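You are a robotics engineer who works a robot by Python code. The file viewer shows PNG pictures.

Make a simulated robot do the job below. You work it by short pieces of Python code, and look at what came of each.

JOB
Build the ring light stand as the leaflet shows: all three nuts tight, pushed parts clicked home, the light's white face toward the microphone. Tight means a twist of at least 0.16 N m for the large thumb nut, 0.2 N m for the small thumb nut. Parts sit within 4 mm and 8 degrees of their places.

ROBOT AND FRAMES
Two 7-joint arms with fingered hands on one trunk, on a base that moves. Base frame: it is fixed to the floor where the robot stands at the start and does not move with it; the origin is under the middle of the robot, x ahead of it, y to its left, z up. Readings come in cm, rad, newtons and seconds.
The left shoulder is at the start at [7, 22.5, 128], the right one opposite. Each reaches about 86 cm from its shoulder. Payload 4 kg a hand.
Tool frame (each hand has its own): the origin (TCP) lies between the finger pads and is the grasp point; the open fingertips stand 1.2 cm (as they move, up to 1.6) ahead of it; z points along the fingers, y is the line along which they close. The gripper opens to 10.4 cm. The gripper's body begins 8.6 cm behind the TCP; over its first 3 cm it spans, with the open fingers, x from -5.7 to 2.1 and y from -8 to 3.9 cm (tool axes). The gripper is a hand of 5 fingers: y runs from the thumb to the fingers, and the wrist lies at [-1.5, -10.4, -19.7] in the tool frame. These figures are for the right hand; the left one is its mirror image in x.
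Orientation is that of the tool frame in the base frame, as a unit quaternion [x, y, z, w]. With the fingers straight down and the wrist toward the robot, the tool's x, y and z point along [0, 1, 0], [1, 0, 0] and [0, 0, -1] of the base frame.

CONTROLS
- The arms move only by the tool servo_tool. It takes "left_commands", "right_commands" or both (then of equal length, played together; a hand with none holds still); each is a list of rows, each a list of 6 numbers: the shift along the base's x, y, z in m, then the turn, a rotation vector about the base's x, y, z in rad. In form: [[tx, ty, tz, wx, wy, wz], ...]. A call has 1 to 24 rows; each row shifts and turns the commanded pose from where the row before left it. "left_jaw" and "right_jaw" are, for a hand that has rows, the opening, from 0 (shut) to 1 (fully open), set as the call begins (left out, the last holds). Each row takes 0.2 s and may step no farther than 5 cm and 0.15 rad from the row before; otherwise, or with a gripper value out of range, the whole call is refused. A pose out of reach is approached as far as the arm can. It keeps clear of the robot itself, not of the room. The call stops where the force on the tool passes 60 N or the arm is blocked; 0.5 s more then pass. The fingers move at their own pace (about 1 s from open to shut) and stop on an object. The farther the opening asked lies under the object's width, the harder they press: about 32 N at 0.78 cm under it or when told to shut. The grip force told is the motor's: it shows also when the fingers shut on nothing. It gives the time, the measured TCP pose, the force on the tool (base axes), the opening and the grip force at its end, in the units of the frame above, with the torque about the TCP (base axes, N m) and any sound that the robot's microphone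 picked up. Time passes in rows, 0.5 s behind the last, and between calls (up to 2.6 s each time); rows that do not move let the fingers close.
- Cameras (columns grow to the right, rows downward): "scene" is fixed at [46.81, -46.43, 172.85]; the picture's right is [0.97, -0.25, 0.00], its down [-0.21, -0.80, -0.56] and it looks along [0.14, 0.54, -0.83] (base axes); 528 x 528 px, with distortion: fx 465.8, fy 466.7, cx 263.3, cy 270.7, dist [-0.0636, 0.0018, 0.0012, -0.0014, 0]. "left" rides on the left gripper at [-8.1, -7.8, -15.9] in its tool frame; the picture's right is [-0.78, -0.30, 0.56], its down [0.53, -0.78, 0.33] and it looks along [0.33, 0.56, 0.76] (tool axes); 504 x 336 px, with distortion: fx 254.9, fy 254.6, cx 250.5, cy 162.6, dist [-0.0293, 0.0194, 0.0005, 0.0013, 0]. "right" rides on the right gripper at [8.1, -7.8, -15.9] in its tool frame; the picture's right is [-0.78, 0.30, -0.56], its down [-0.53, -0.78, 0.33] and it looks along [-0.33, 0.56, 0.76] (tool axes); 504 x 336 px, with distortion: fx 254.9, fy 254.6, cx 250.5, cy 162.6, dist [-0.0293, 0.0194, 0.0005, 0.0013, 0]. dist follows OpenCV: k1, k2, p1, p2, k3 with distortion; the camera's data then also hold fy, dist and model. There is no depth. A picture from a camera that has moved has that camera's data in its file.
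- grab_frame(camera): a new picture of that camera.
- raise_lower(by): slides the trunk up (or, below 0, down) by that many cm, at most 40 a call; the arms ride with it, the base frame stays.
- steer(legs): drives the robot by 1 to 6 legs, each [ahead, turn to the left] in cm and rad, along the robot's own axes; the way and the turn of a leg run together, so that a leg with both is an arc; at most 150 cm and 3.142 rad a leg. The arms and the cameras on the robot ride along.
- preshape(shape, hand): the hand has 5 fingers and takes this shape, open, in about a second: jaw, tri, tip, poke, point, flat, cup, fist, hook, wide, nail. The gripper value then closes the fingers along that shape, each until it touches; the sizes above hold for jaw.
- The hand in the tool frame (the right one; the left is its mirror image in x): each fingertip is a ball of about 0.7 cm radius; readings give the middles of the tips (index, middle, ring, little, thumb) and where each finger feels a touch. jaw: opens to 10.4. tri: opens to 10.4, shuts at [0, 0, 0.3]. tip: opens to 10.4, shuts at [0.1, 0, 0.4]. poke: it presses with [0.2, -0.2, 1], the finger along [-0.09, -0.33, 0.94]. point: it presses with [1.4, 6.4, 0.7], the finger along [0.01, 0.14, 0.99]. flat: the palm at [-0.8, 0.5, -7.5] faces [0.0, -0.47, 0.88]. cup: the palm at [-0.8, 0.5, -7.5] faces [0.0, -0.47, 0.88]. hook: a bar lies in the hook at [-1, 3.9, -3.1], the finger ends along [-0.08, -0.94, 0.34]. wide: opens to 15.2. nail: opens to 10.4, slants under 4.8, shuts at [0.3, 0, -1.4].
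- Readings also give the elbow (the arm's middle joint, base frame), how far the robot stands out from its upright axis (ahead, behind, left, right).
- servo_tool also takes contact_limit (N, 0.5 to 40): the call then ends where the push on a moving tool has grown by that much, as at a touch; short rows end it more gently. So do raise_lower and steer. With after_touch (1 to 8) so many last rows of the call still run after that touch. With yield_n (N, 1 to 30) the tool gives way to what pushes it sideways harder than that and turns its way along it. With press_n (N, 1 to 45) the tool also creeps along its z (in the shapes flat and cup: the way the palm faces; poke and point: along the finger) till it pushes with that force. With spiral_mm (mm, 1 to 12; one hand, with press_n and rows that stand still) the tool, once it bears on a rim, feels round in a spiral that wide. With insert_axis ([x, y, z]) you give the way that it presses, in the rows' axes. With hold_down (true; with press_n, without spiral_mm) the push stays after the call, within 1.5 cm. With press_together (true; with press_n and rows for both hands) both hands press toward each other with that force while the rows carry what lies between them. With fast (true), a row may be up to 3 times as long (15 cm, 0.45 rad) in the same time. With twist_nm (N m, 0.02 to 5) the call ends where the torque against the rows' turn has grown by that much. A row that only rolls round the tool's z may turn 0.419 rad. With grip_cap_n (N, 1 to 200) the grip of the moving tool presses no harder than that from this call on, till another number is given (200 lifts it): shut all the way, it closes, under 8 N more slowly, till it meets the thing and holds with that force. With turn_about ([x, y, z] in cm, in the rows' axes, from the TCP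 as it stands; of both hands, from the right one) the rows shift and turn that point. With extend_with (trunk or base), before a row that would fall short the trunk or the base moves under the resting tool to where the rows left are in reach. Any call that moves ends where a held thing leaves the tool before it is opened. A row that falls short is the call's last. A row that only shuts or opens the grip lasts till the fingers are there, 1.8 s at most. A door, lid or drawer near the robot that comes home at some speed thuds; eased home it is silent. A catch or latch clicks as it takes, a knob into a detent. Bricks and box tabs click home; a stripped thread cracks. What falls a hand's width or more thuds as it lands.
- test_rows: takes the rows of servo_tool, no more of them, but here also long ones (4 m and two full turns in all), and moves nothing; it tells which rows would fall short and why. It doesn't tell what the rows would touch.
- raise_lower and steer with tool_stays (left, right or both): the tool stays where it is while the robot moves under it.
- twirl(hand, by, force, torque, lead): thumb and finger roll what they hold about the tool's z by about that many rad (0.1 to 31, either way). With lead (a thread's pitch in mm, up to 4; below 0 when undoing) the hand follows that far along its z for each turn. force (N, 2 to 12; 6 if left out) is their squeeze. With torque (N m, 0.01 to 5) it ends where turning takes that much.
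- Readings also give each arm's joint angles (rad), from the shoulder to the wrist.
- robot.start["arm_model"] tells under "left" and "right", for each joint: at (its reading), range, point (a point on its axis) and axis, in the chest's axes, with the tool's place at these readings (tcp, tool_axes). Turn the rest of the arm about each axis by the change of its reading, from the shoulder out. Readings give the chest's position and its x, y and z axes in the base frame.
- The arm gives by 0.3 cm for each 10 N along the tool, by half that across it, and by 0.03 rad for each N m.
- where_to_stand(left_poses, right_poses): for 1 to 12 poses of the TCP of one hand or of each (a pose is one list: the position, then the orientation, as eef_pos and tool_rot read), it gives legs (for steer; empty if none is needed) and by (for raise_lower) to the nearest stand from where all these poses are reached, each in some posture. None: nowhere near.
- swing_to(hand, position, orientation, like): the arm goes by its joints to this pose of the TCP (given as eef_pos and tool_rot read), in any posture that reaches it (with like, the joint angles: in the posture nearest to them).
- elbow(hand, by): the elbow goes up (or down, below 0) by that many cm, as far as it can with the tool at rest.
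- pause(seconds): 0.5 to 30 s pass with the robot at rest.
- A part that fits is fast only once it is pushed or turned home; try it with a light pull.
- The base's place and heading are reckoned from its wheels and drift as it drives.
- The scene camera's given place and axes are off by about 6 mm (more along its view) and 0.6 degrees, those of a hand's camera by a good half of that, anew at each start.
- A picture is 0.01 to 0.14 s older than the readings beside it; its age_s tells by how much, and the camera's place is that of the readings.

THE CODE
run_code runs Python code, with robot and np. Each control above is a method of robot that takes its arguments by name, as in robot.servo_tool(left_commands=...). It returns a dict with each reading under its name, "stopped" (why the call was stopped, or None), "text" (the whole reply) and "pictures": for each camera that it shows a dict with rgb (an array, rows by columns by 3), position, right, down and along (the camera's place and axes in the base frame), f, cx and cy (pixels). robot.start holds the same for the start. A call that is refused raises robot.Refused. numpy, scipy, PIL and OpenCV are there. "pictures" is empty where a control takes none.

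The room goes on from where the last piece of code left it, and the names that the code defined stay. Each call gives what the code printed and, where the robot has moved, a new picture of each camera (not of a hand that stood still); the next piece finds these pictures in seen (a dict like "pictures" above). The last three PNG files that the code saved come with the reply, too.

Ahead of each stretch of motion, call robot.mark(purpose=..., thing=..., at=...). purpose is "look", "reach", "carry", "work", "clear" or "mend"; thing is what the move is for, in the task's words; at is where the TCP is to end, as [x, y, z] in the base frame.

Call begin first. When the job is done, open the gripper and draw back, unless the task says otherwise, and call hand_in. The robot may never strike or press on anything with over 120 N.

Request:
begin()

```text
The code runs in /workdir/runs/start0.
t: 0.0
left_eef_pos: [43.56, 23.1, 113.26]
left_tool_rot: [0.707, 0.707, 0.0, 0.0]
left_wrist_force: [0.3, -0.3, 0.8]
left_moment: [0.0, -0.01, 0.0]
left_gripper_width: 10.38
left_grasp_force: 0.1
left_shape: jaw
left_fingertips: [[-0.66, 5.77, 0.34], [1.18, 5.91, 0.39], [2.81, 5.91, 0.05], [4.29, 5.68, -1.92], [-0.03, -5.87, 0.16]]
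left_joint angles: [0.731, 0.784, -0.346, 2.414, 0.867, -2.007, 0.859]
left_elbow: [24.25, 45.42, 111.13]
right_eef_pos: [50.52, -15.92, 106.59]
right_tool_rot: [0.707, 0.707, 0.001, 0.0]
right_wrist_force: [-0.7, -0.1, -0.6]
right_moment: [-0.01, 0.02, 0.0]
right_gripper_width: 10.35
right_grasp_force: 0.0
right_shape: jaw
right_fingertips: [[0.65, 5.75, 0.32], [-1.07, 5.88, 0.4], [-2.81, 5.97, -0.02], [-4.35, 5.7, -1.9], [-0.02, -5.91, 0.27]]
right_joint angles: [0.534, 0.168, -0.281, 2.168, 0.141, -2.009, 0.361]
right_elbow: [25.4, -27.53, 101.11]
trunk travel left (down, up): [-77.5, 16.5]
robot x, y, heading: [-0.09, -0.09, 0.003]
stands out: [58.2, 27.0, 53.0, 33.6]
chest position: [0.03, -0.03, 128.07]
chest axes: [[1.0, 0.0, -0.0002], [0.0, 1.0, -0.0001], [0.0002, 0.0001, 1.0]]
at 0 s; pictures: scene, right, left
```

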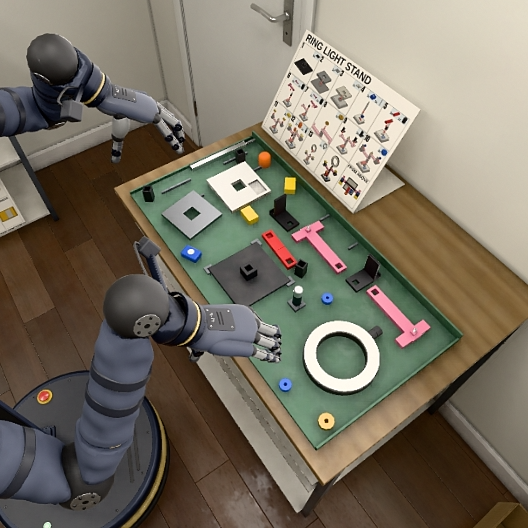

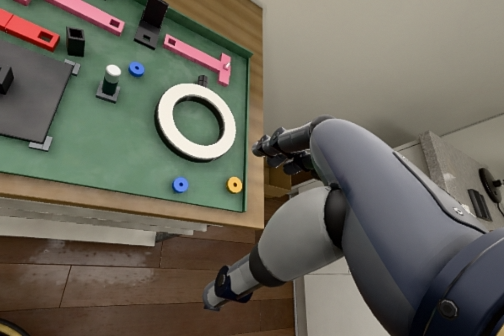

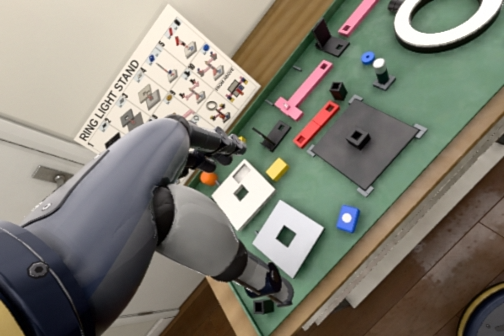

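```python
import cv2, numpy as np
from PIL import Image
print(robot.start.keys())
P=robot.start['pictures']
for k,v in P.items():
    print(k,{a:b for a,b in v.items() if a!='rgb'})
print(robot.start['arm_model'])
def crop(img,x0,y0,x1,y1,s,name):
    c=img[y0:y1,x0:x1]
    c=cv2.resize(c,None,fx=s,fy=s,interpolation=cv2.INTER_CUBIC)
    Image.fromarray(c).save(name)
crop(P['scene']['rgb'],250,20,430,220,6,'a.png')
crop(P['scene']['rgb'],110,120,480,470,3,'b.png')
crop(P['left']['rgb'],60,0,280,180,5,'c.png')
```

```text
dict_keys(['stopped', 'text', 't', 'left_eef_pos', 'left_tool_rot', 'left_wrist_force', 'left_moment', 'left_gripper_width', 'left_grasp_force', 'left_shape', 'left_fingertips', 'left_joint angles', 'left_elbow', 'right_eef_pos', 'right_tool_rot', 'right_wrist_force', 'right_moment', 'right_gripper_width', 'right_grasp_force', 'right_shape', 'right_fingertips', 'right_joint angles', 'right_elbow', 'trunk travel left (down, up)', 'robot x, y, heading', 'stands out', 'chest position', 'chest axes', 'pictures', 'arm_model'])
scene {'position': array([ 46.81, -46.43, 172.85]), 'right': array([ 0.9682, -0.2501,  0.    ]), 'down': array([-0.2078, -0.8045, -0.5564]), 'along': array([ 0.1392,  0.5387, -0.8309]), 'f': 465.8, 'cx': 263.3, 'cy': 270.7, 'fy': 466.7, 'dist': array([-0.0636,  0.0018,  0.0012, -0.0014,  0.    ]), 'model': 'radial', 'age_s': 0.049}
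right {'position': array([ 42.69,  -7.78, 122.48]), 'right': array([ 0.2961, -0.7761,  0.5568]), 'down': array([-0.7772, -0.5346, -0.3318]), 'along': array([ 0.5552, -0.3345, -0.7615]), 'f': 254.9, 'cx': 250.5, 'cy': 162.6, 'fy': 254.6, 'dist': array([-0.0293,  0.0194,  0.0005,  0.0013,  0.    ]), 'model': 'radial', 'age_s': 0.036}
left {'position': array([ 35.63,  14.79, 129.09]), 'right': array([-0.2957, -0.7772, -0.5555]), 'down': array([-0.7771,  0.5339, -0.3333]), 'along': array([ 0.5556,  0.3331, -0.7618]), 'f': 254.9, 'cx': 250.5, 'cy': 162.6, 'fy': 254.6, 'dist': array([-0.0293,  0.0194,  0.0005,  0.0013,  0.    ]), 'model': 'radial', 'age_s': 0.032}
{'left': {'at': [0.73217, 0.78348, -0.34558, 2.41327, 0.86656, -2.00695, 0.8594], 'range': [[-1.15192, 2.96706], [-0.40143, 2.56563], [-2.56563, 2.56563], [0.03491, 2.51327], [-2.86234, 2.86234], [-2.00713, 2.00713], [-3.00197, 3.00197]], 'point': [[6.98, 15.49, 0.01], [6.98, 22.49, 0.01], [11.67, 29.48, -5.21], [24.33, 45.3, -16.47], [28.41, 39.07, -9.62], [33.02, 24.6, 5.0], [36.33, 24.6, 0.61]], 'axis': [[0.0, -1.0, -0.0001], [0.7437, -0.0001, 0.6686], [-0.4736, -0.7058, 0.5268], [0.1921, -0.6665, -0.7203], [-0.2186, 0.6865, -0.6935], [-0.6048, -0.653, -0.4558], [-0.6017, -0.0002, 0.7987]], 'slides': [False, False, False, False, False, False, False], 'tcp': [43.46, 23.1, -14.73], 'tool_axes': [[-0.0002, 1.0, 0.0], [1.0, 0.0002, -0.0001], [-0.0001, 0.0, -1.0]]}, 'right': {'at': [0.53442, 0.16703, -0.28117, 2.1677, 0.14172, -2.00957, 0.36111], 'range': [[-1.15192, 2.96706], [-0.40143, 2.56563], [-2.56563, 2.56563], [0.03491, 2.51327], [-2.86234, 2.86234], [-2.00713, 2.00713], [-3.00197, 3.00197]], 'point': [[6.98, -15.51, 0.01], [6.98, -22.51, 0.01], [11.95, -24.15, -8.39], [25.26, -27.45, -27.1], [31.22, -24.24, -19.57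], [40.09, -17.5, -1.68], [43.4, -17.5, -6.07]], 'axis': [[0.0, -1.0, -0.0001], [-0.8605, 0.0, -0.5095], [0.5024, -0.1661, -0.8485], [0.1575, -0.9474, 0.2787], [0.4208, 0.3197, 0.8489], [0.2821, -0.9356, 0.2125], [0.6017, 0.0, -0.7987]], 'slides': [False, False, False, False, False, False, False], 'tcp': [50.53, -16.0, -21.4], 'tool_axes': [[0.0, 1.0, 0.0001], [1.0, 0.0, -0.0001], [-0.0001, 0.0001, -1.0]]}}
at 0 s; pictures: a.png, b.png, c.png
```

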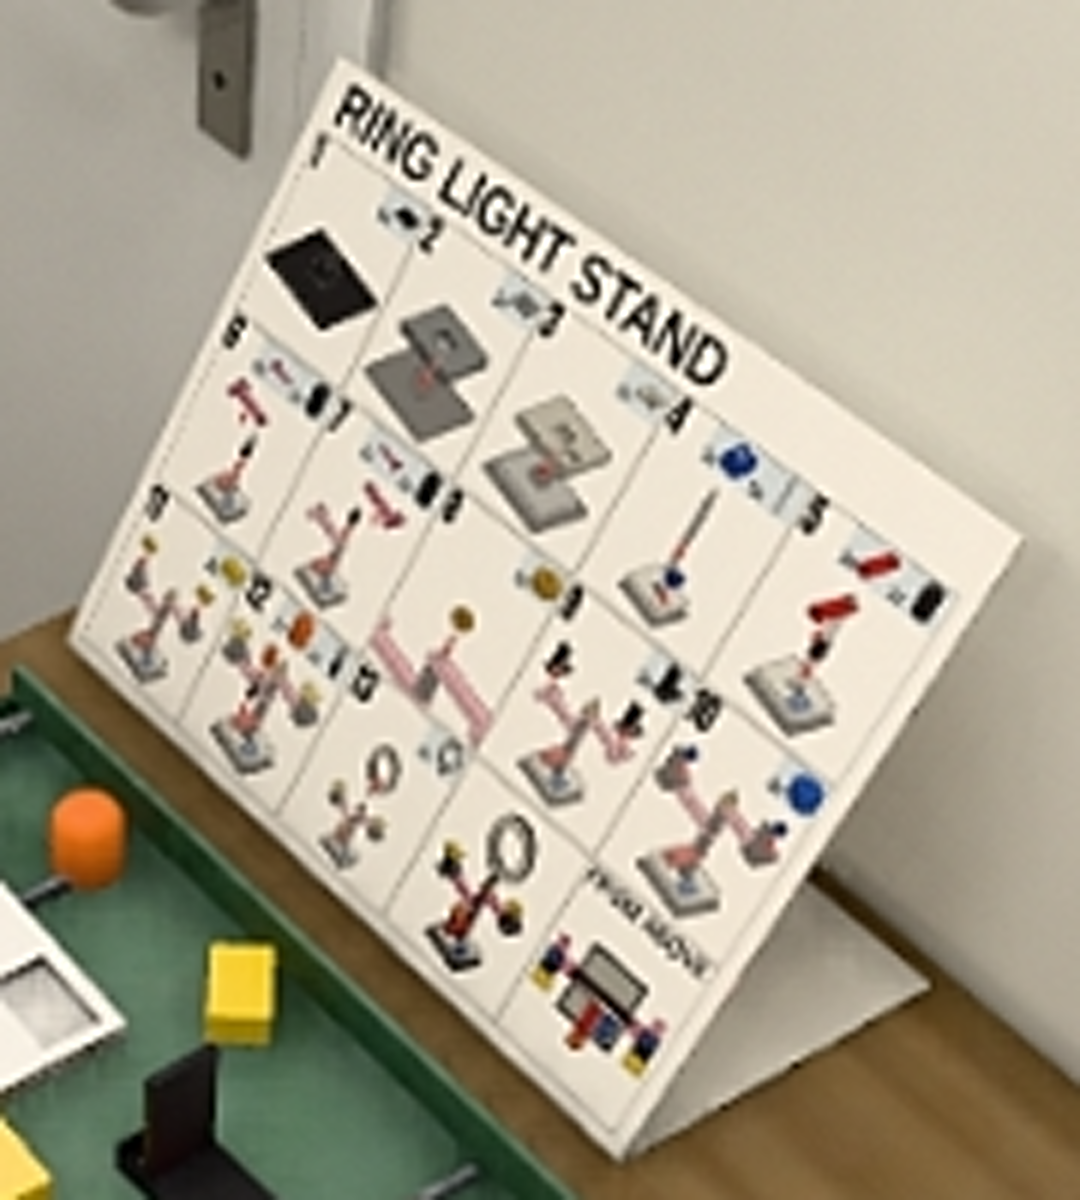

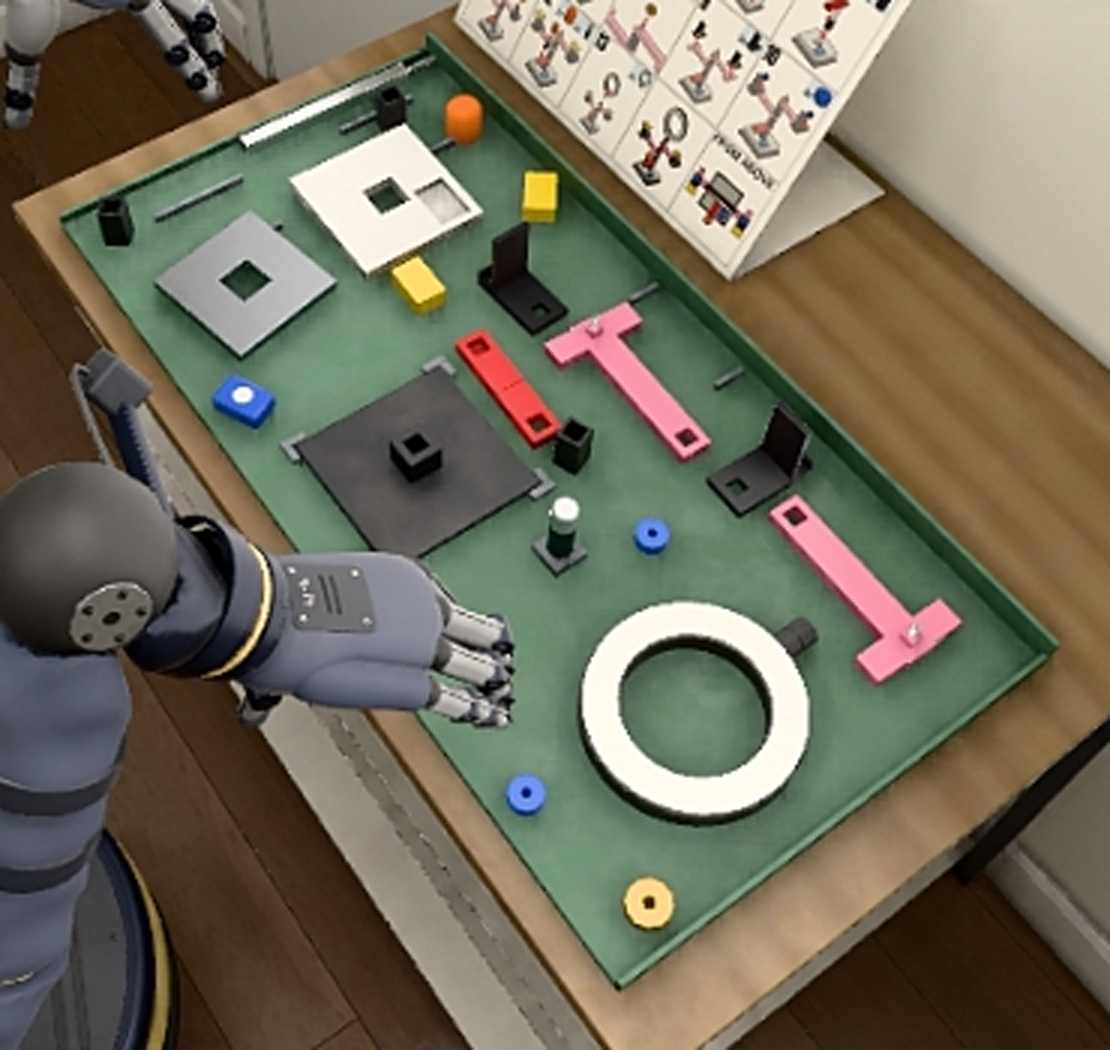

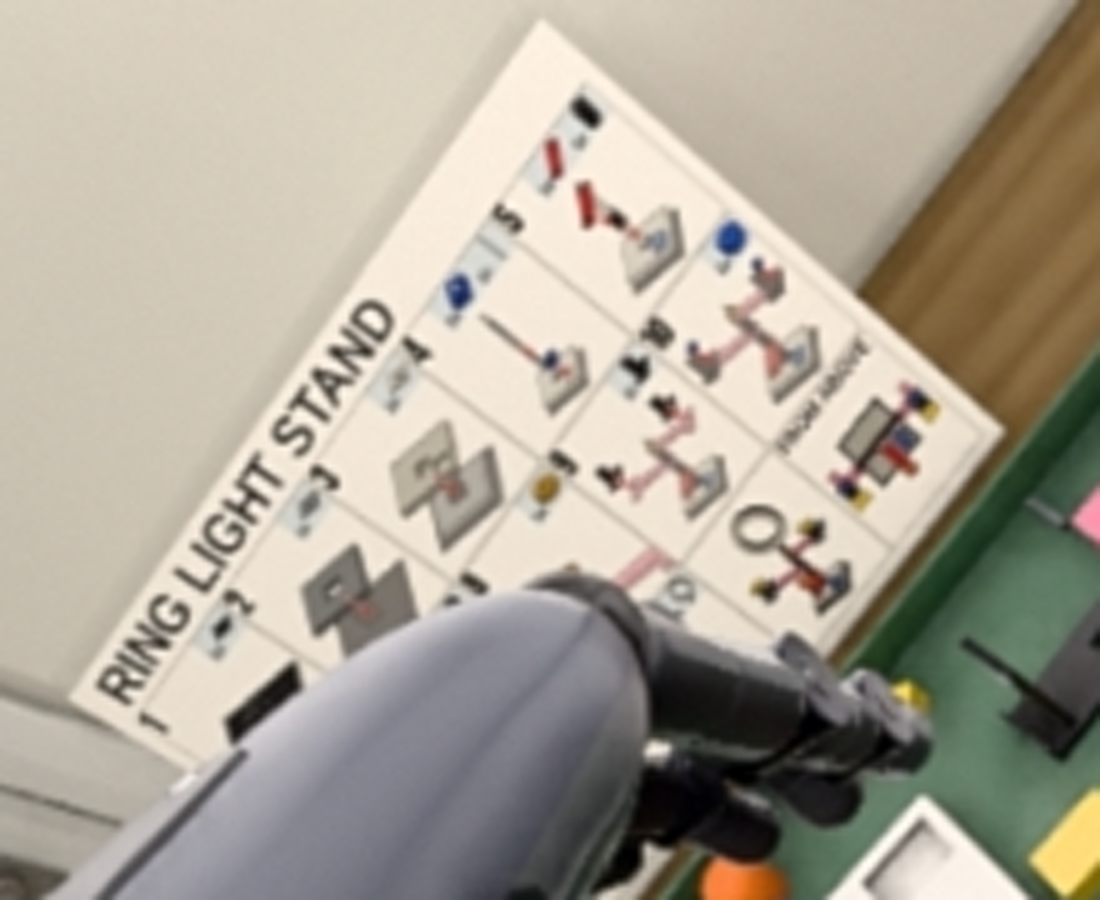

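```python
from scipy.spatial.transform import Rotation as Rot
from scipy.optimize import least_squares
np.set_printoptions(precision=2,suppress=True,linewidth=150)
def Kof(p): return np.array([[p['f'],0,p['cx']],[0,p['fy'],p['cy']],[0,0,1.]])
def Rof(p):
    M=np.array([p['right'],p['down'],p['along']],float).T
    u,s,vt=np.linalg.svd(M); return u@vt
def ray(p,uv):
    n=cv2.undistortPoints(np.array([[uv]],float),Kof(p),np.array(p['dist'],float))[0,0]
    d=Rof(p)@np.array([n[0],n[1],1.]); return np.array(p['position'],float),d/np.linalg.norm(d)
def onz(p,uv,z):
    o,d=ray(p,uv); return o+d*(z-o[2])/d[2]
def proj(p,X):
    X=np.atleast_2d(np.array(X,float))
    Xc=(X-p['position'])@Rof(p)
    uv,_=cv2.projectPoints(Xc,np.zeros(3),np.zeros(3),Kof(p),np.array(p['dist'],float))
    return uv[:,0,:]
def tri(obs):
    A=np.zeros((3,3));b=np.zeros(3)
    rs=[ray(p,uv) for p,uv in obs]
    for o,d in rs:
        M=np.eye(3)-np.outer(d,d);A+=M;b+=M@o
    X=np.linalg.solve(A,b)
    return X,[round(float(np.linalg.norm(np.cross(X-o,d))),2) for o,d in rs]
S0,R0,L0=P['scene'],P['right'],P['left']
print('blue nut1',tri([(S0,(285.3,384.6)),(R0,(180.3,184.5))]))
print('yellow nut',tri([(S0,(326.3,421)),(R0,(234.5,184.5))]))
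print('blue nut2',tri([(S0,(327,298)),(R0,(136,68)),(L0,(367.5,57.5))]))
print('blue btn',tri([(S0,(190.7,251.6)),(L0,(347,217))]))
print('leaf TL',tri([(S0,(306.3,29.3)),(L0,(74,139.6))]))
print('leaf TR',tri([(S0,(420.5,110)),(L0,(168.4,3.6))]))
print('leaf BR',tri([(S0,(353.6,213.3)),(L0,(260.5,86))]))
crop(R0['rgb'],0,0,280,240,4,'a.png')
crop(L0['rgb'],190,0,504,336,3.5,'b.png')
```

```text
blue nut1 (array([ 59.82, -15.12,  81.76]), [0.42, 0.42])
yellow nut (array([ 65.5 , -24.28,  81.77]), [0.37, 0.37])
blue nut2 (array([74.24,  1.69, 82.9 ]), [0.52, 0.25, 0.31])
blue btn (array([46.99, 21.11, 83.99]), [0.63, 0.63])
leaf TL (array([ 87.98,  66.98, 107.8 ]), [0.21, 0.21])
leaf TR (array([103.07,  29.48, 107.23]), [0.05, 0.05])
leaf BR (array([89.33, 24.41, 81.66]), [0.29, 0.29])
at 0 s; pictures: a.png, b.png
```

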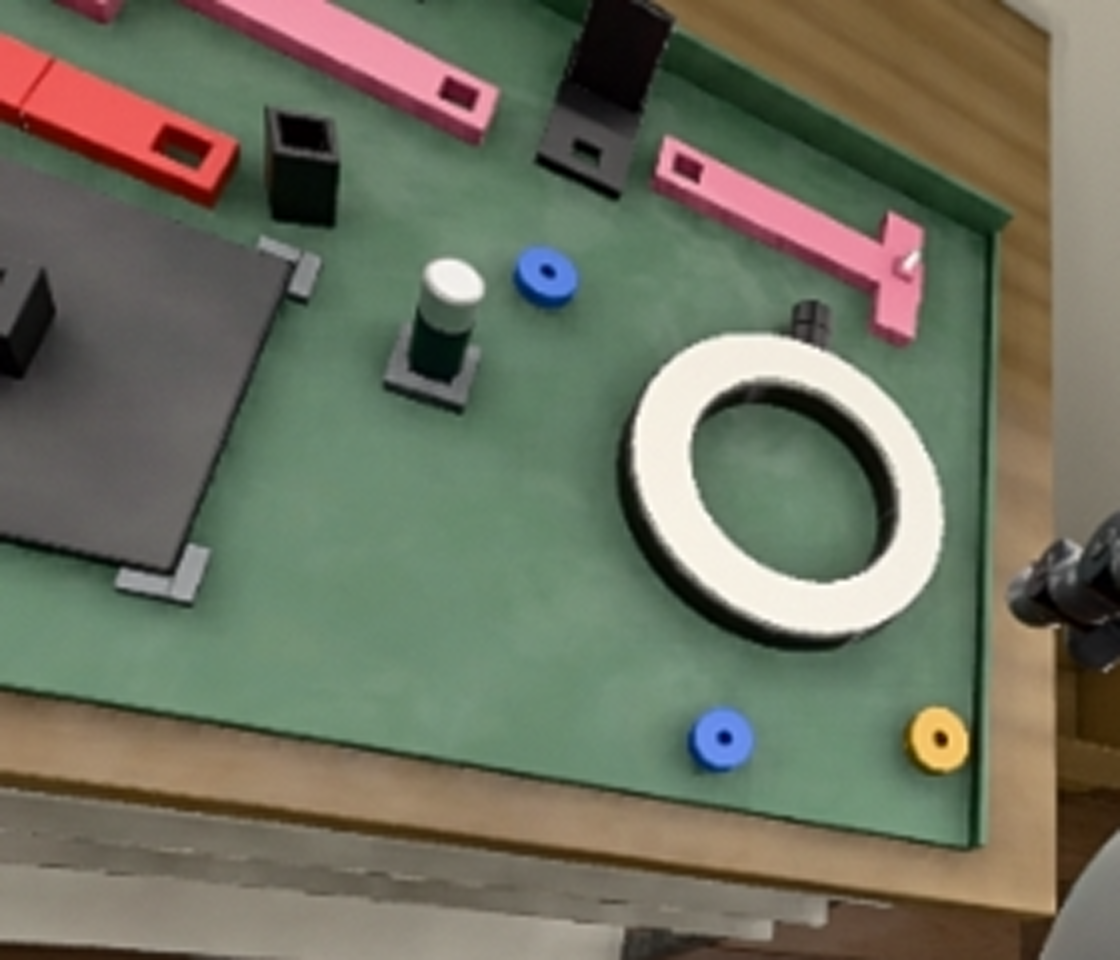

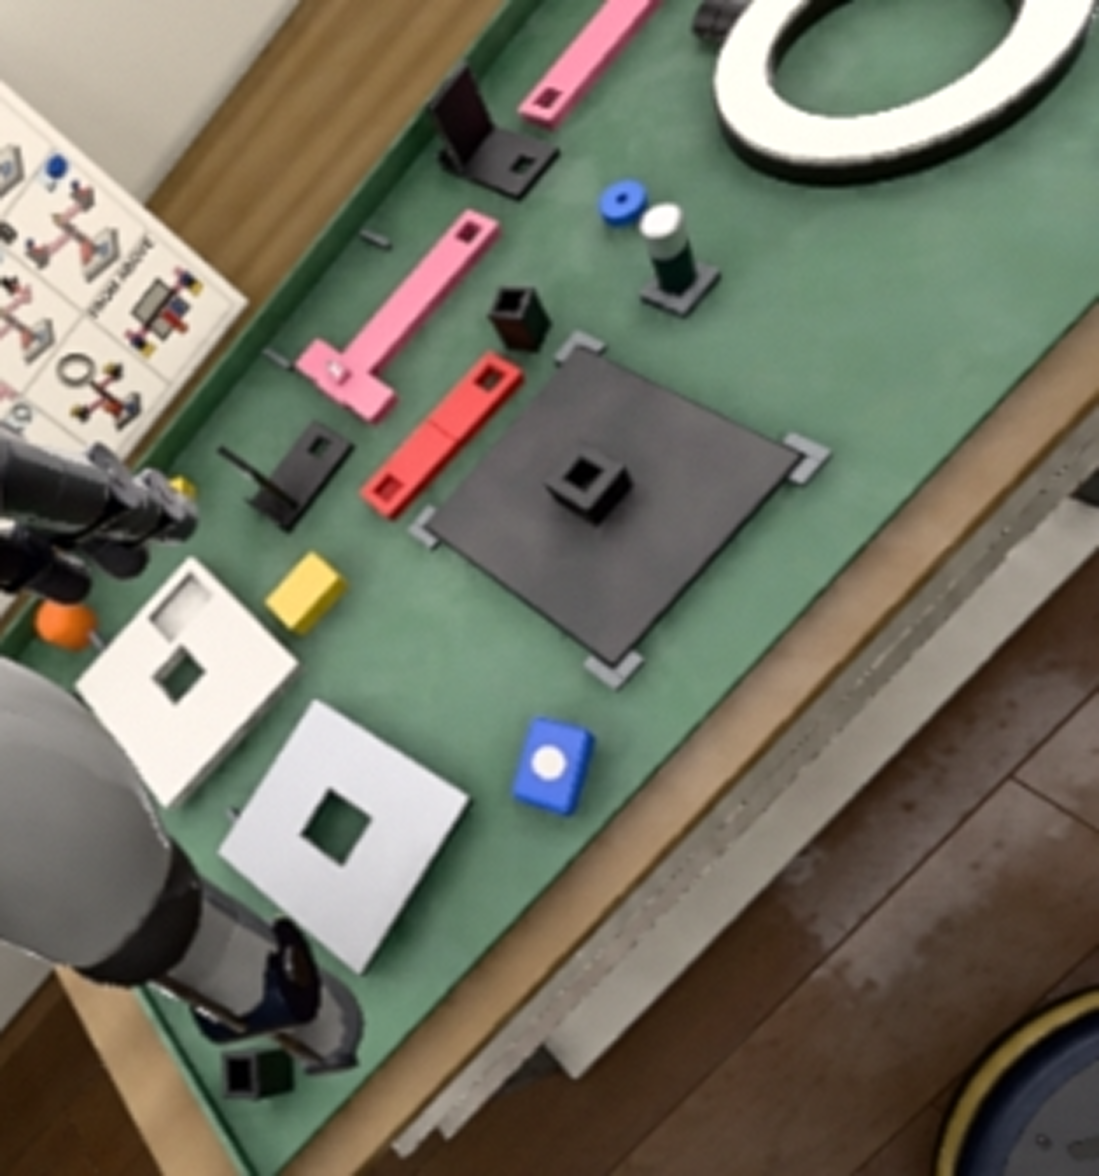

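```python
def rectify(p,O,U,V,w,h,s,interp=cv2.INTER_CUBIC):
    # O: top-left 3D, U right unit, V down unit, w,h in cm, s px/cm
    W,H=int(w*s),int(h*s)
    gx,gy=np.meshgrid((np.arange(W)+.5)/s,(np.arange(H)+.5)/s)
    X=np.array(O,float)+gx[...,None]*np.array(U,float)+gy[...,None]*np.array(V,float)
    Xc=(X.reshape(-1,3)-p['position'])@Rof(p)
    z=np.maximum(Xc[:,2],1e-3);x=Xc[:,0]/z;y=Xc[:,1]/z
    k1,k2,p1,p2,k3=p['dist'];r2=x*x+y*y
    f=1+k1*r2+k2*r2*r2
    xd=x*f+2*p1*x*y+p2*(r2+2*x*x);yd=y*f+p1*(r2+2*y*y)+2*p2*x*y
    u=(xd*p['f']+p['cx']);v=(yd*p['fy']+p['cy'])
    bad=(r2>3)|(Xc[:,2]<0.5);u[bad]=-10;v[bad]=-10
    return cv2.remap(p['rgb'],u.reshape(H,W).astype(np.float32),v.reshape(H,W).astype(np.float32),interp)
def top(p,x0,x1,y0,y1,z,s,grid=5):
    # picture up = +x, right = -y
    im=rectify(p,[x1,y1,z],[0,-1,0],[-1,0,0],y1-y0,x1-x0,s).copy()
    if grid:
        ov=im.copy()
        for x in np.arange(np.ceil(x0/grid)*grid,x1,grid):
            v=int((x1-x)*s);cv2.line(ov,(0,v),(im.shape[1],v),(255,255,0),1);cv2.putText(im,'%g'%x,(2,v-2),0,.45,(255,255,255),1);cv2.putText(ov,'%g'%x,(2,v-2),0,.45,(255,255,255),1)
        for y in np.arange(np.ceil(y0/grid)*grid,y1,grid):
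            u=int((y1-y)*s);cv2.line(ov,(u,0),(u,im.shape[0]),(255,255,0),1);cv2.putText(im,'%g'%y,(u+2,12),0,.45,(255,255,255),1);cv2.putText(ov,'%g'%y,(u+2,12),0,.45,(255,255,255),1)
        im=cv2.addWeighted(im,.7,ov,.3,0)
    return im
def save(im,n): Image.fromarray(im).save(n)
save(top(S0,30,110,-35,70,81.5,12),'a.png')
TL=np.array([87.98,66.98,107.6]);TR=np.array([103.07,29.48,107.4]);BR=np.array([89.33,24.2,81.66])
U=(TR-TL)/np.linalg.norm(TR-TL);V=(BR-TR);print(np.linalg.norm(TR-TL),np.linalg.norm(V));V/=np.linalg.norm(V);print(U,V,np.cross(U,V))
save(rectify(S0,TL-U-V,U,V,43,32,30),'b.png')
for n,uv in dict(NL=(131,192),FL=(253,133),FR=(462,337),NR=(316,448)).items(): print(n,onz(S0,uv,82))
for n,uv in dict(NL=(115,188),NR=(322,484)).items(): print(n,onz(S0,uv,81))
```

```text
40.42274236120058 29.651536216526797
[ 0.37 -0.93 -0.  ] [-0.46 -0.18 -0.87] [ 0.8   0.33 -0.5 ]
NL [34.2  45.71 82.  ]
FL [71.31 60.46 82.  ]
FR [ 99.52 -15.04  82.  ]
NR [ 61.63 -28.88  82.  ]
NL [29.95 49.36 81.  ]
NR [ 60.9  -35.12  81.  ]
at 0 s; pictures: a.png, b.png
```

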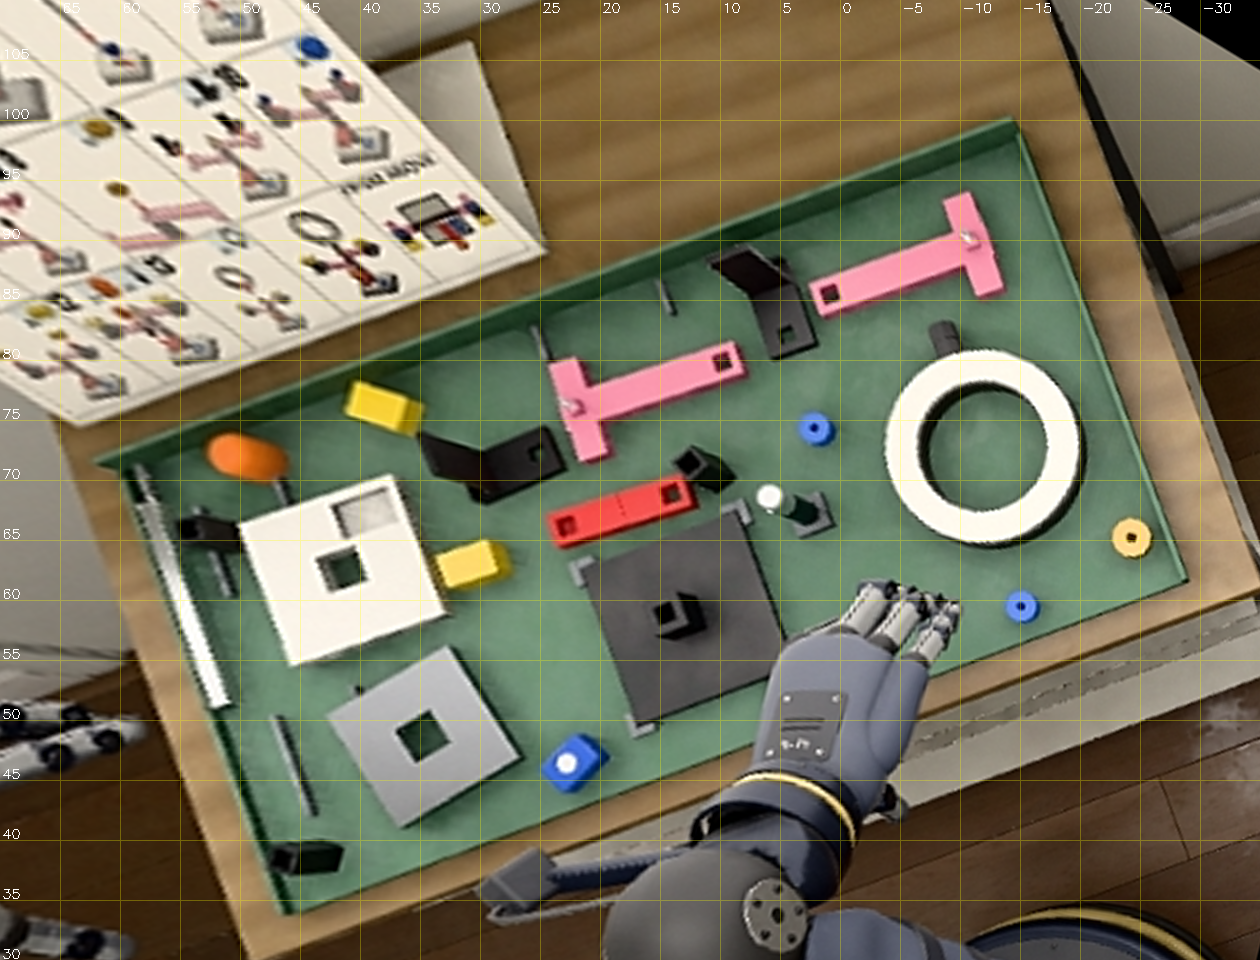

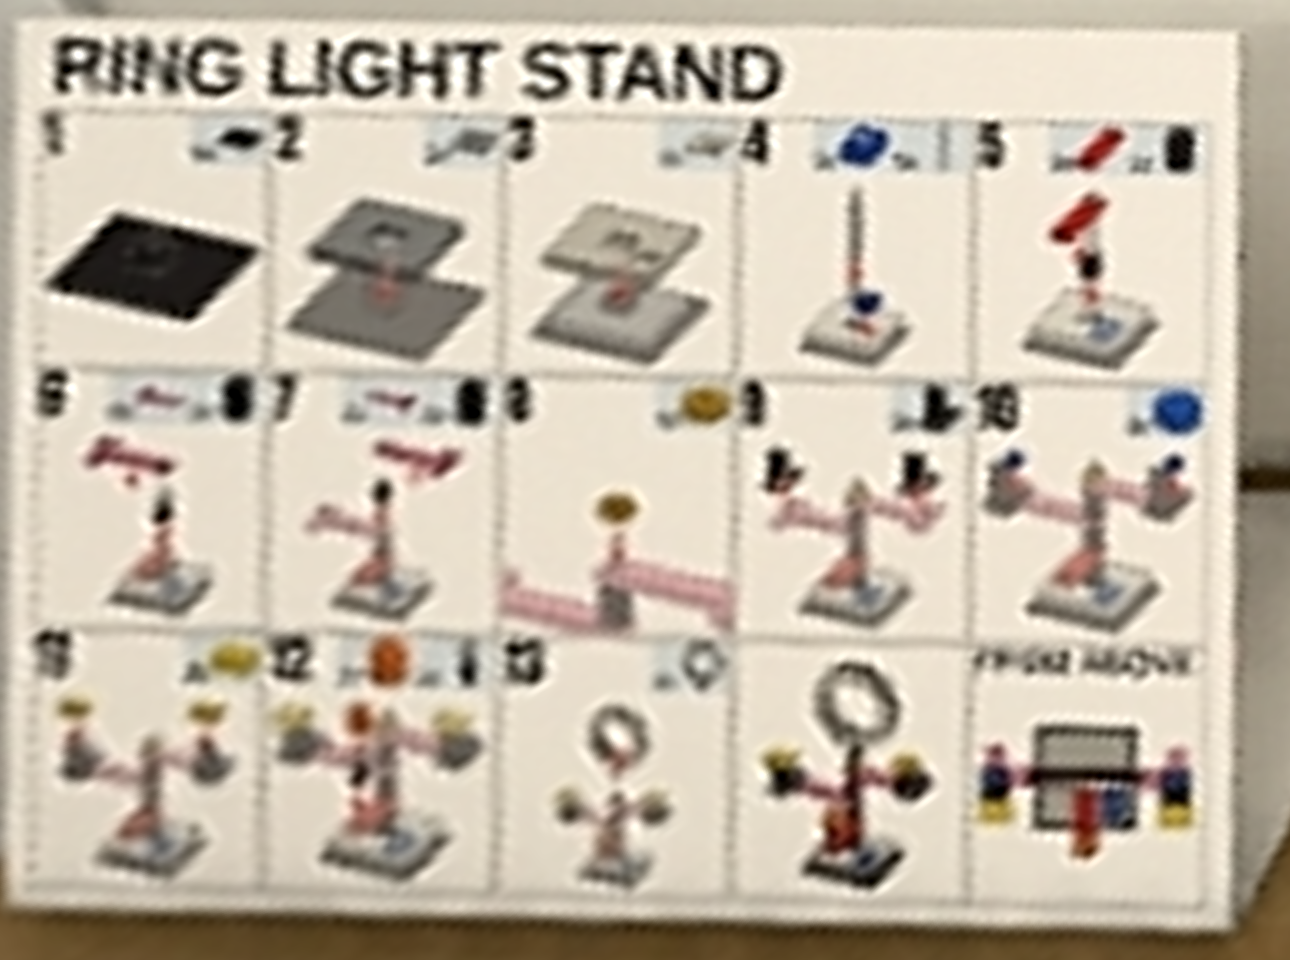

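```python
AM=robot.start['arm_model']
def fk(hand,q,full=False):
    m=AM[hand];R=np.eye(3);t=np.zeros(3);pts=[];axs=[]
    for i in range(7):
        a=np.array(m['axis'][i]);a=a/np.linalg.norm(a);p=np.array(m['point'][i])
        pts.append(R@p+t);axs.append(R@a)
        Ri=Rot.from_rotvec(a*(q[i]-m['at'][i])).as_matrix()
        t=R@(p-Ri@p)+t;R=R@Ri
    T=R@np.array(m['tcp'])+t;A=R@np.array(m['tool_axes']).T
    return (T,A,np.array(pts),np.array(axs)) if full else (T,A)
def ik(hand,T,A,q0=None,margin=0.0,reg=0.02,iters=80):
    lim=np.array(AM[hand]['range']);lo=lim[:,0]+margin;hi=lim[:,1]-margin
    q=np.clip(np.array(AM[hand]['at'] if q0 is None else q0,float),lo+1e-4,hi-1e-4);qs=q.copy()
    def f(q):
        t,a=fk(hand,q);return np.r_[t-T,30*Rot.from_matrix(a@A.T).as_rotvec(),reg*(q-qs)]
    def J(q):
        t,a,p,ax=fk(hand,q,True)
        return np.vstack([np.cross(ax,t-p).T,30*ax.T,reg*np.eye(7)])
    r=least_squares(f,q,J,bounds=(lo,hi),max_nfev=iters)
    return r.x,float(np.linalg.norm(r.fun[:6]))
def axes(z=None,y=None,x=None):
    n=lambda v:np.array(v,float)/np.linalg.norm(v)
    z=n(z)
    if y is not None:
        y=n(np.array(y,float)-z*np.dot(y,z));x=np.cross(y,z)
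    else:
        x=n(np.array(x,float)-z*np.dot(x,z));y=np.cross(z,x)
    return np.array([x,y,z]).T
def Rz(d): return Rot.from_euler('z',d,degrees=True).as_matrix()
def Ry(d): return Rot.from_euler('y',d,degrees=True).as_matrix()
def Rx(d): return Rot.from_euler('x',d,degrees=True).as_matrix()
DOWN=axes(z=[0,0,-1],y=[1,0,0])
TH=np.radians(20.1)
def uv_(p): return np.array([p[0]*np.cos(TH)+p[1]*np.sin(TH),-p[0]*np.sin(TH)+p[1]*np.cos(TH)])
parts=dict(grey=(48.6,34),white=(62.5,40.5),remote=(46.5,21.5),pole=(60,55.5),sp1=(38.5,43),sp2=(65.5,51),sp3=(70.3,10.5),red=(67.5,18),pinkA=(78,16),pinkB=(87.5,-4),brA=(71,27),brB=(84,5.5),yel1=(75.7,37),yel2=(62.7,30),orange=(71,48),mic=(67,2.3),nutA=(74.2,1.7),nutB=(59.6,-15.2),nutL=(65.4,-24.4),ring=(72.5,-12),base=(58.5,13))
for k,p in parts.items(): print(k,uv_(p))
rng=np.random.default_rng(0)
def feas(hand,T,A,margin=0.05,n=4):
    best=None
    lim=np.array(AM[hand]['range'])
    seeds=[np.array([0.5,0.5,-0.3,1.6,0.3,-1.2,0.3])]+[np.array([0.5,0.6,-0.3,1.6,0,-1,0])+rng.normal(size=7)*np.array([.3,.3,.5,.3,1,.8,1.5]) for _ in range(n)]
    for s in seeds:
        q,e=ik(hand,T,A,s,margin)
        if best is None or e<best[1]: best=(q,e)
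        if e<0.05: break
    return best
u0,v0=15,-7
for zc in (122,128,136):
  print('chest',zc)
  for k,h in [('grey','left'),('white','left'),('pole','left'),('sp1','left'),('yel1','left'),('orange','left'),('pinkA','right'),('pinkB','right'),('brB','right'),('nutL','right'),('base','left'),('base','right')]:
    w=uv_(parts[k]);s=''
    for zt in ([82] if k!='base' else [82,106]):
      for yaw in (-135,-90,-45,0,45,90,135):
        q,e=feas(h,np.array([w[0]-u0,w[1]-v0,zt-zc]),Rz(yaw)@DOWN,n=2)
        s+=' %5.1f'%e
      s+=' |'
    print('%7s %5s'%(k,h),s)
```

```text
grey [57.32 15.23]
white [72.61 16.55]
remote [51.06  4.21]
pole [75.42 31.5 ]
sp1 [50.93 27.15]
sp2 [79.04 25.38]
sp3 [ 69.63 -14.3 ]
red [69.57 -6.29]
pinkA [ 78.75 -11.78]
pinkB [ 80.8  -33.83]
brA [75.95  0.96]
brB [ 80.77 -23.7 ]
yel1 [83.8   8.73]
yel2 [69.19  6.63]
orange [83.17 20.68]
mic [ 63.71 -20.87]
nutA [ 70.27 -23.9 ]
nutB [ 50.75 -34.76]
nutL [ 53.03 -45.39]
ring [ 63.96 -36.18]
base [59.4 -7.9]
chest 122
   grey  left    0.0   0.0   0.0   0.0   0.0   0.0   0.0 |
  white  left    0.0   0.0   0.0   0.0   0.0   0.0   0.0 |
   pole  left    3.8   0.1   0.0   0.0   0.0   0.0   0.0 |
    sp1  left    0.0   0.0   0.0   0.0   0.0   0.0   0.0 |
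   yel1  left    7.2   2.0   0.0   0.0   0.0   1.5   6.9 |
 orange  left    7.5   2.9   0.0   0.0   0.0   0.0   5.2 |
  pinkA right    5.7   0.9   0.0   0.0   0.0   0.0   4.1 |
  pinkB right    3.4   0.0   0.0   0.0   0.0   1.0   5.6 |
    brB right    4.4   0.0   0.0   0.0   0.0   0.0   4.9 |
   nutL right    0.0   0.0   0.0   0.0   0.0   0.0   0.0 |
   base  left    0.0   0.0   0.0   0.0   0.0   0.0   0.0 |   0.0   0.0   0.0   0.0   0.0   0.0  29.4 |
   base right    7.3   6.1   0.0   0.0   0.0   0.0   0.0 |  28.9  19.1   0.0   0.0   0.0   0.0   0.0 |
chest 128
   grey  left    0.0   0.0   0.0   0.0   0.0   0.0   3.5 |
  white  left    0.8   0.0   0.0   0.0   0.0   0.0   0.0 |
   pole  left    5.4   1.8   0.0   0.0   0.0   0.0   1.3 |
    sp1  left    0.0   0.0   0.0   0.0   0.0   0.0   0.0 |
   yel1  left    8.7   3.7   0.0   0.0   0.0   3.2   8.4 |
 orange  left    9.0   4.5   0.0   0.0   0.0   1.1   6.7 |
  pinkA right    7.3   2.6   0.0   0.0   0.0   0.2   5.7 |
  pinkB right    5.0   0.0   0.0   0.0   0.0   2.7   7.1 |
    brB right    6.0   0.8   0.0   0.0   0.0   1.5   6.5 |
   nutL right    0.0   0.0   0.0   0.0   0.0   0.0   0.0 |
   base  left    0.0   0.0   0.0   0.0   0.0   3.1   4.8 |   0.0   0.0   0.0   0.0   0.0  16.6   0.0 |
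   base right    0.0   2.6   0.0   0.0   0.0   0.0   0.0 |   7.4  15.9   0.0   0.0   0.0   0.0   0.0 |
chest 136
   grey  left    0.0   0.0   0.0   0.0   0.0   0.0   0.0 |
  white  left    3.7   0.0   0.0   0.0   0.0   0.0   2.2 |
   pole  left    8.1   4.7   0.0   0.0   0.0   0.0   4.2 |
    sp1  left    0.0   0.0   0.0   0.0   0.0   0.0   0.0 |
   yel1  left   11.3   6.6   1.0   0.0   0.6   6.1  11.0 |
 orange  left   11.5   7.4   1.7   0.0   0.0   4.1   9.4 |
  pinkA right    9.9   5.5   0.0   0.0   0.0   3.2   8.4 |
  pinkB right    7.8   2.5   0.0   0.0   0.0   5.6   9.7 |
    brB right    8.7   3.8   0.0   0.0   0.0   4.4   9.1 |
   nutL right    0.0   0.0   0.0   0.0   0.0   0.0   0.0 |
   base  left    0.0   0.0   0.0   0.0   0.0   0.0   1.4 |   0.0   0.0   0.0   0.0   2.4  12.3   8.5 |
   base right    0.0   0.0   0.0   0.0   0.0   0.0   0.0 |   0.0   0.0   1.8   0.0   0.0   0.0   0.0 |
at 0 s; pictures: none, as the robot has not moved
```

```python
crop(S0['rgb'],160,330,360,528,5,'a.png')
crop(R0['rgb'],0,170,300,336,4,'b.png')
crop(L0['rgb'],270,130,504,336,4,'c.png')
```

```text
at 0 s; pictures: a.png, b.png, c.png
```

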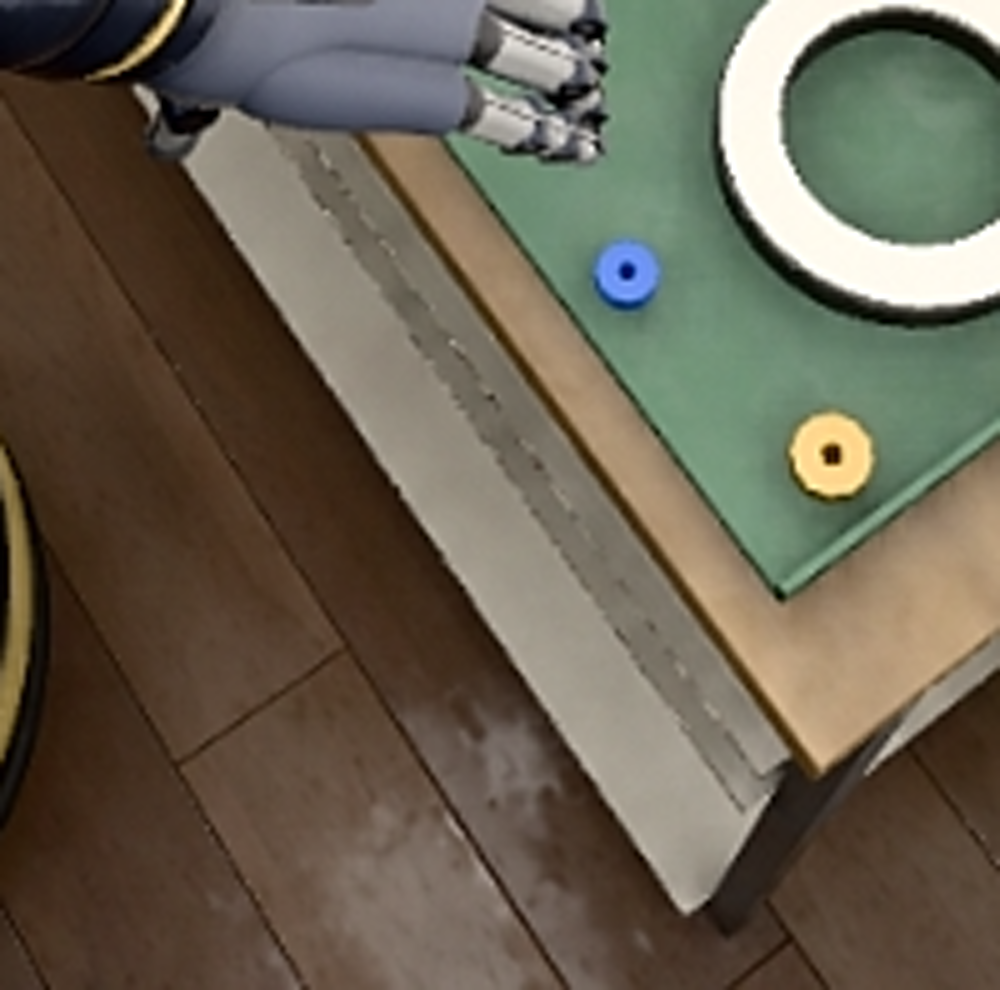

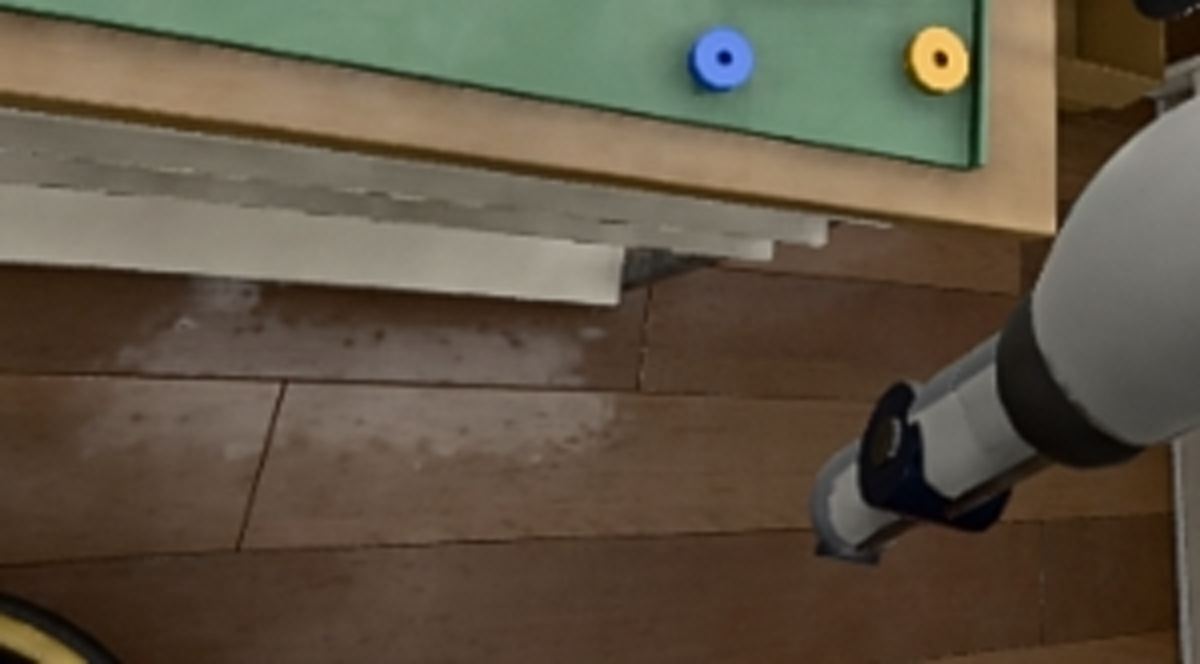

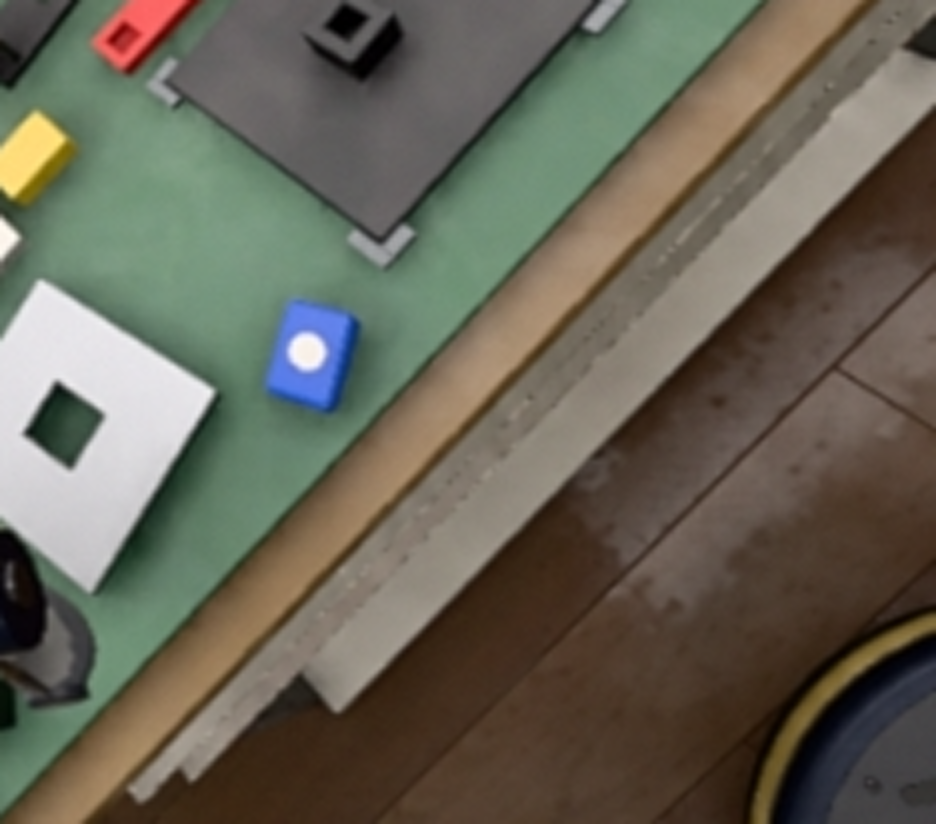

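```python
X,e=tri([(S0,(160+688/5,330+915/5)),(R0,(618/4,170+304/4))]);print(X,e,uv_(X))
X,e=tri([(S0,(160+742/5,330+812/5)),(R0,(772/4,170+260/4))]);print(X,e,uv_(X))
X,e=tri([(S0,(160+820/5,330+772/5)),(R0,(1055/4,170+232/4))]);print(X,e,uv_(X))
for uv in [(270+780/4,130+760/4),(270+860/4,130+650/4),(270+760/4,130+820/4)]:
    X=onz(L0,uv,10);print(X,np.hypot(*X[:2]))
```

```text
[ 62.83 -31.85   2.65] [0.53, 0.53] [ 48.05 -51.51]
[ 62.66 -31.79  47.1 ] [0.47, 0.47] [ 47.92 -51.38]
[ 61.87 -34.92  79.3 ] [0.39, 0.39] [ 46.1  -54.06]
[20.96 15.46 10.  ] 26.045842435465556
[26.09  5.63 10.  ] 26.69081918137188
[17.78 19.34 10.  ] 26.268184405528437
at 0 s; pictures: none, as the robot has not moved
```

```python
LAST=dict(robot.start)
def upd(r,show=True):
    for k,v in r.items():
        if k not in('pictures',): LAST[k]=v
    if show: brief(r)
    return r
def brief(r):
    print('t',r.get('t'),'stopped',r.get('stopped'))
    for h in('left','right'):
        if h+'_eef_pos' in r:
            print(' ',h,r[h+'_eef_pos'],'F',r.get(h+'_wrist_force'),'M',r.get(h+'_moment'),'w',r.get(h+'_gripper_width'),'g',r.get(h+'_grasp_force'),'q',np.array(r.get(h+'_joint angles')))
robot.mark(purpose='reach',thing='parts tray (stand square to the table)',at=[50,37,113])
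r=robot.steer(legs=[[17,0],[0,0.348]])
upd(r,False);print(r['text'])
```

```text
t: 2.9
left_eef_pos: [50.34, 36.6, 113.22]
left_tool_rot: [0.574, 0.819, 0.0, 0.0]
left_wrist_force: [-0.3, -0.5, 0.4]
left_moment: [-0.01, -0.03, 0.01]
left_gripper_width: 10.38
left_grasp_force: 0.0
left_shape: jaw
left_fingertips: [[-0.66, 5.77, 0.34], [1.18, 5.91, 0.39], [2.81, 5.91, 0.05], [4.29, 5.68, -1.92], [-0.03, -5.87, 0.16]]
left_joint angles: [0.731, 0.784, -0.346, 2.412, 0.866, -2.005, 0.859]
left_elbow: [24.65, 50.91, 111.44]
right_eef_pos: [70.18, 2.1, 106.52]
right_tool_rot: [0.575, 0.818, 0.0, 0.001]
right_wrist_force: [0.0, 0.1, 0.4]
right_moment: [-0.02, 0.0, -0.03]
right_gripper_width: 10.37
right_grasp_force: 0.0
right_shape: jaw
right_fingertips: [[0.65, 5.75, 0.32], [-1.07, 5.88, 0.4], [-2.81, 5.97, -0.02], [-4.35, 5.7, -1.9], [-0.02, -5.91, 0.27]]
right_joint angles: [0.534, 0.168, -0.281, 2.168, 0.141, -2.009, 0.361]
right_elbow: [50.54, -17.39, 100.64]
trunk travel left (down, up): [-77.5, 16.5]
robot x, y, heading: [17.03, 0.05, 0.348]
stands out: [58.2, 27.0, 53.1, 33.6]
chest position: [17.31, 0.06, 128.0]
chest axes: [[0.9406, 0.3395, -0.0003], [-0.3395, 0.9406, -0.0006], [0.0, 0.0007, 1.0]]
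at 3 s; pictures: scene, right, left
```

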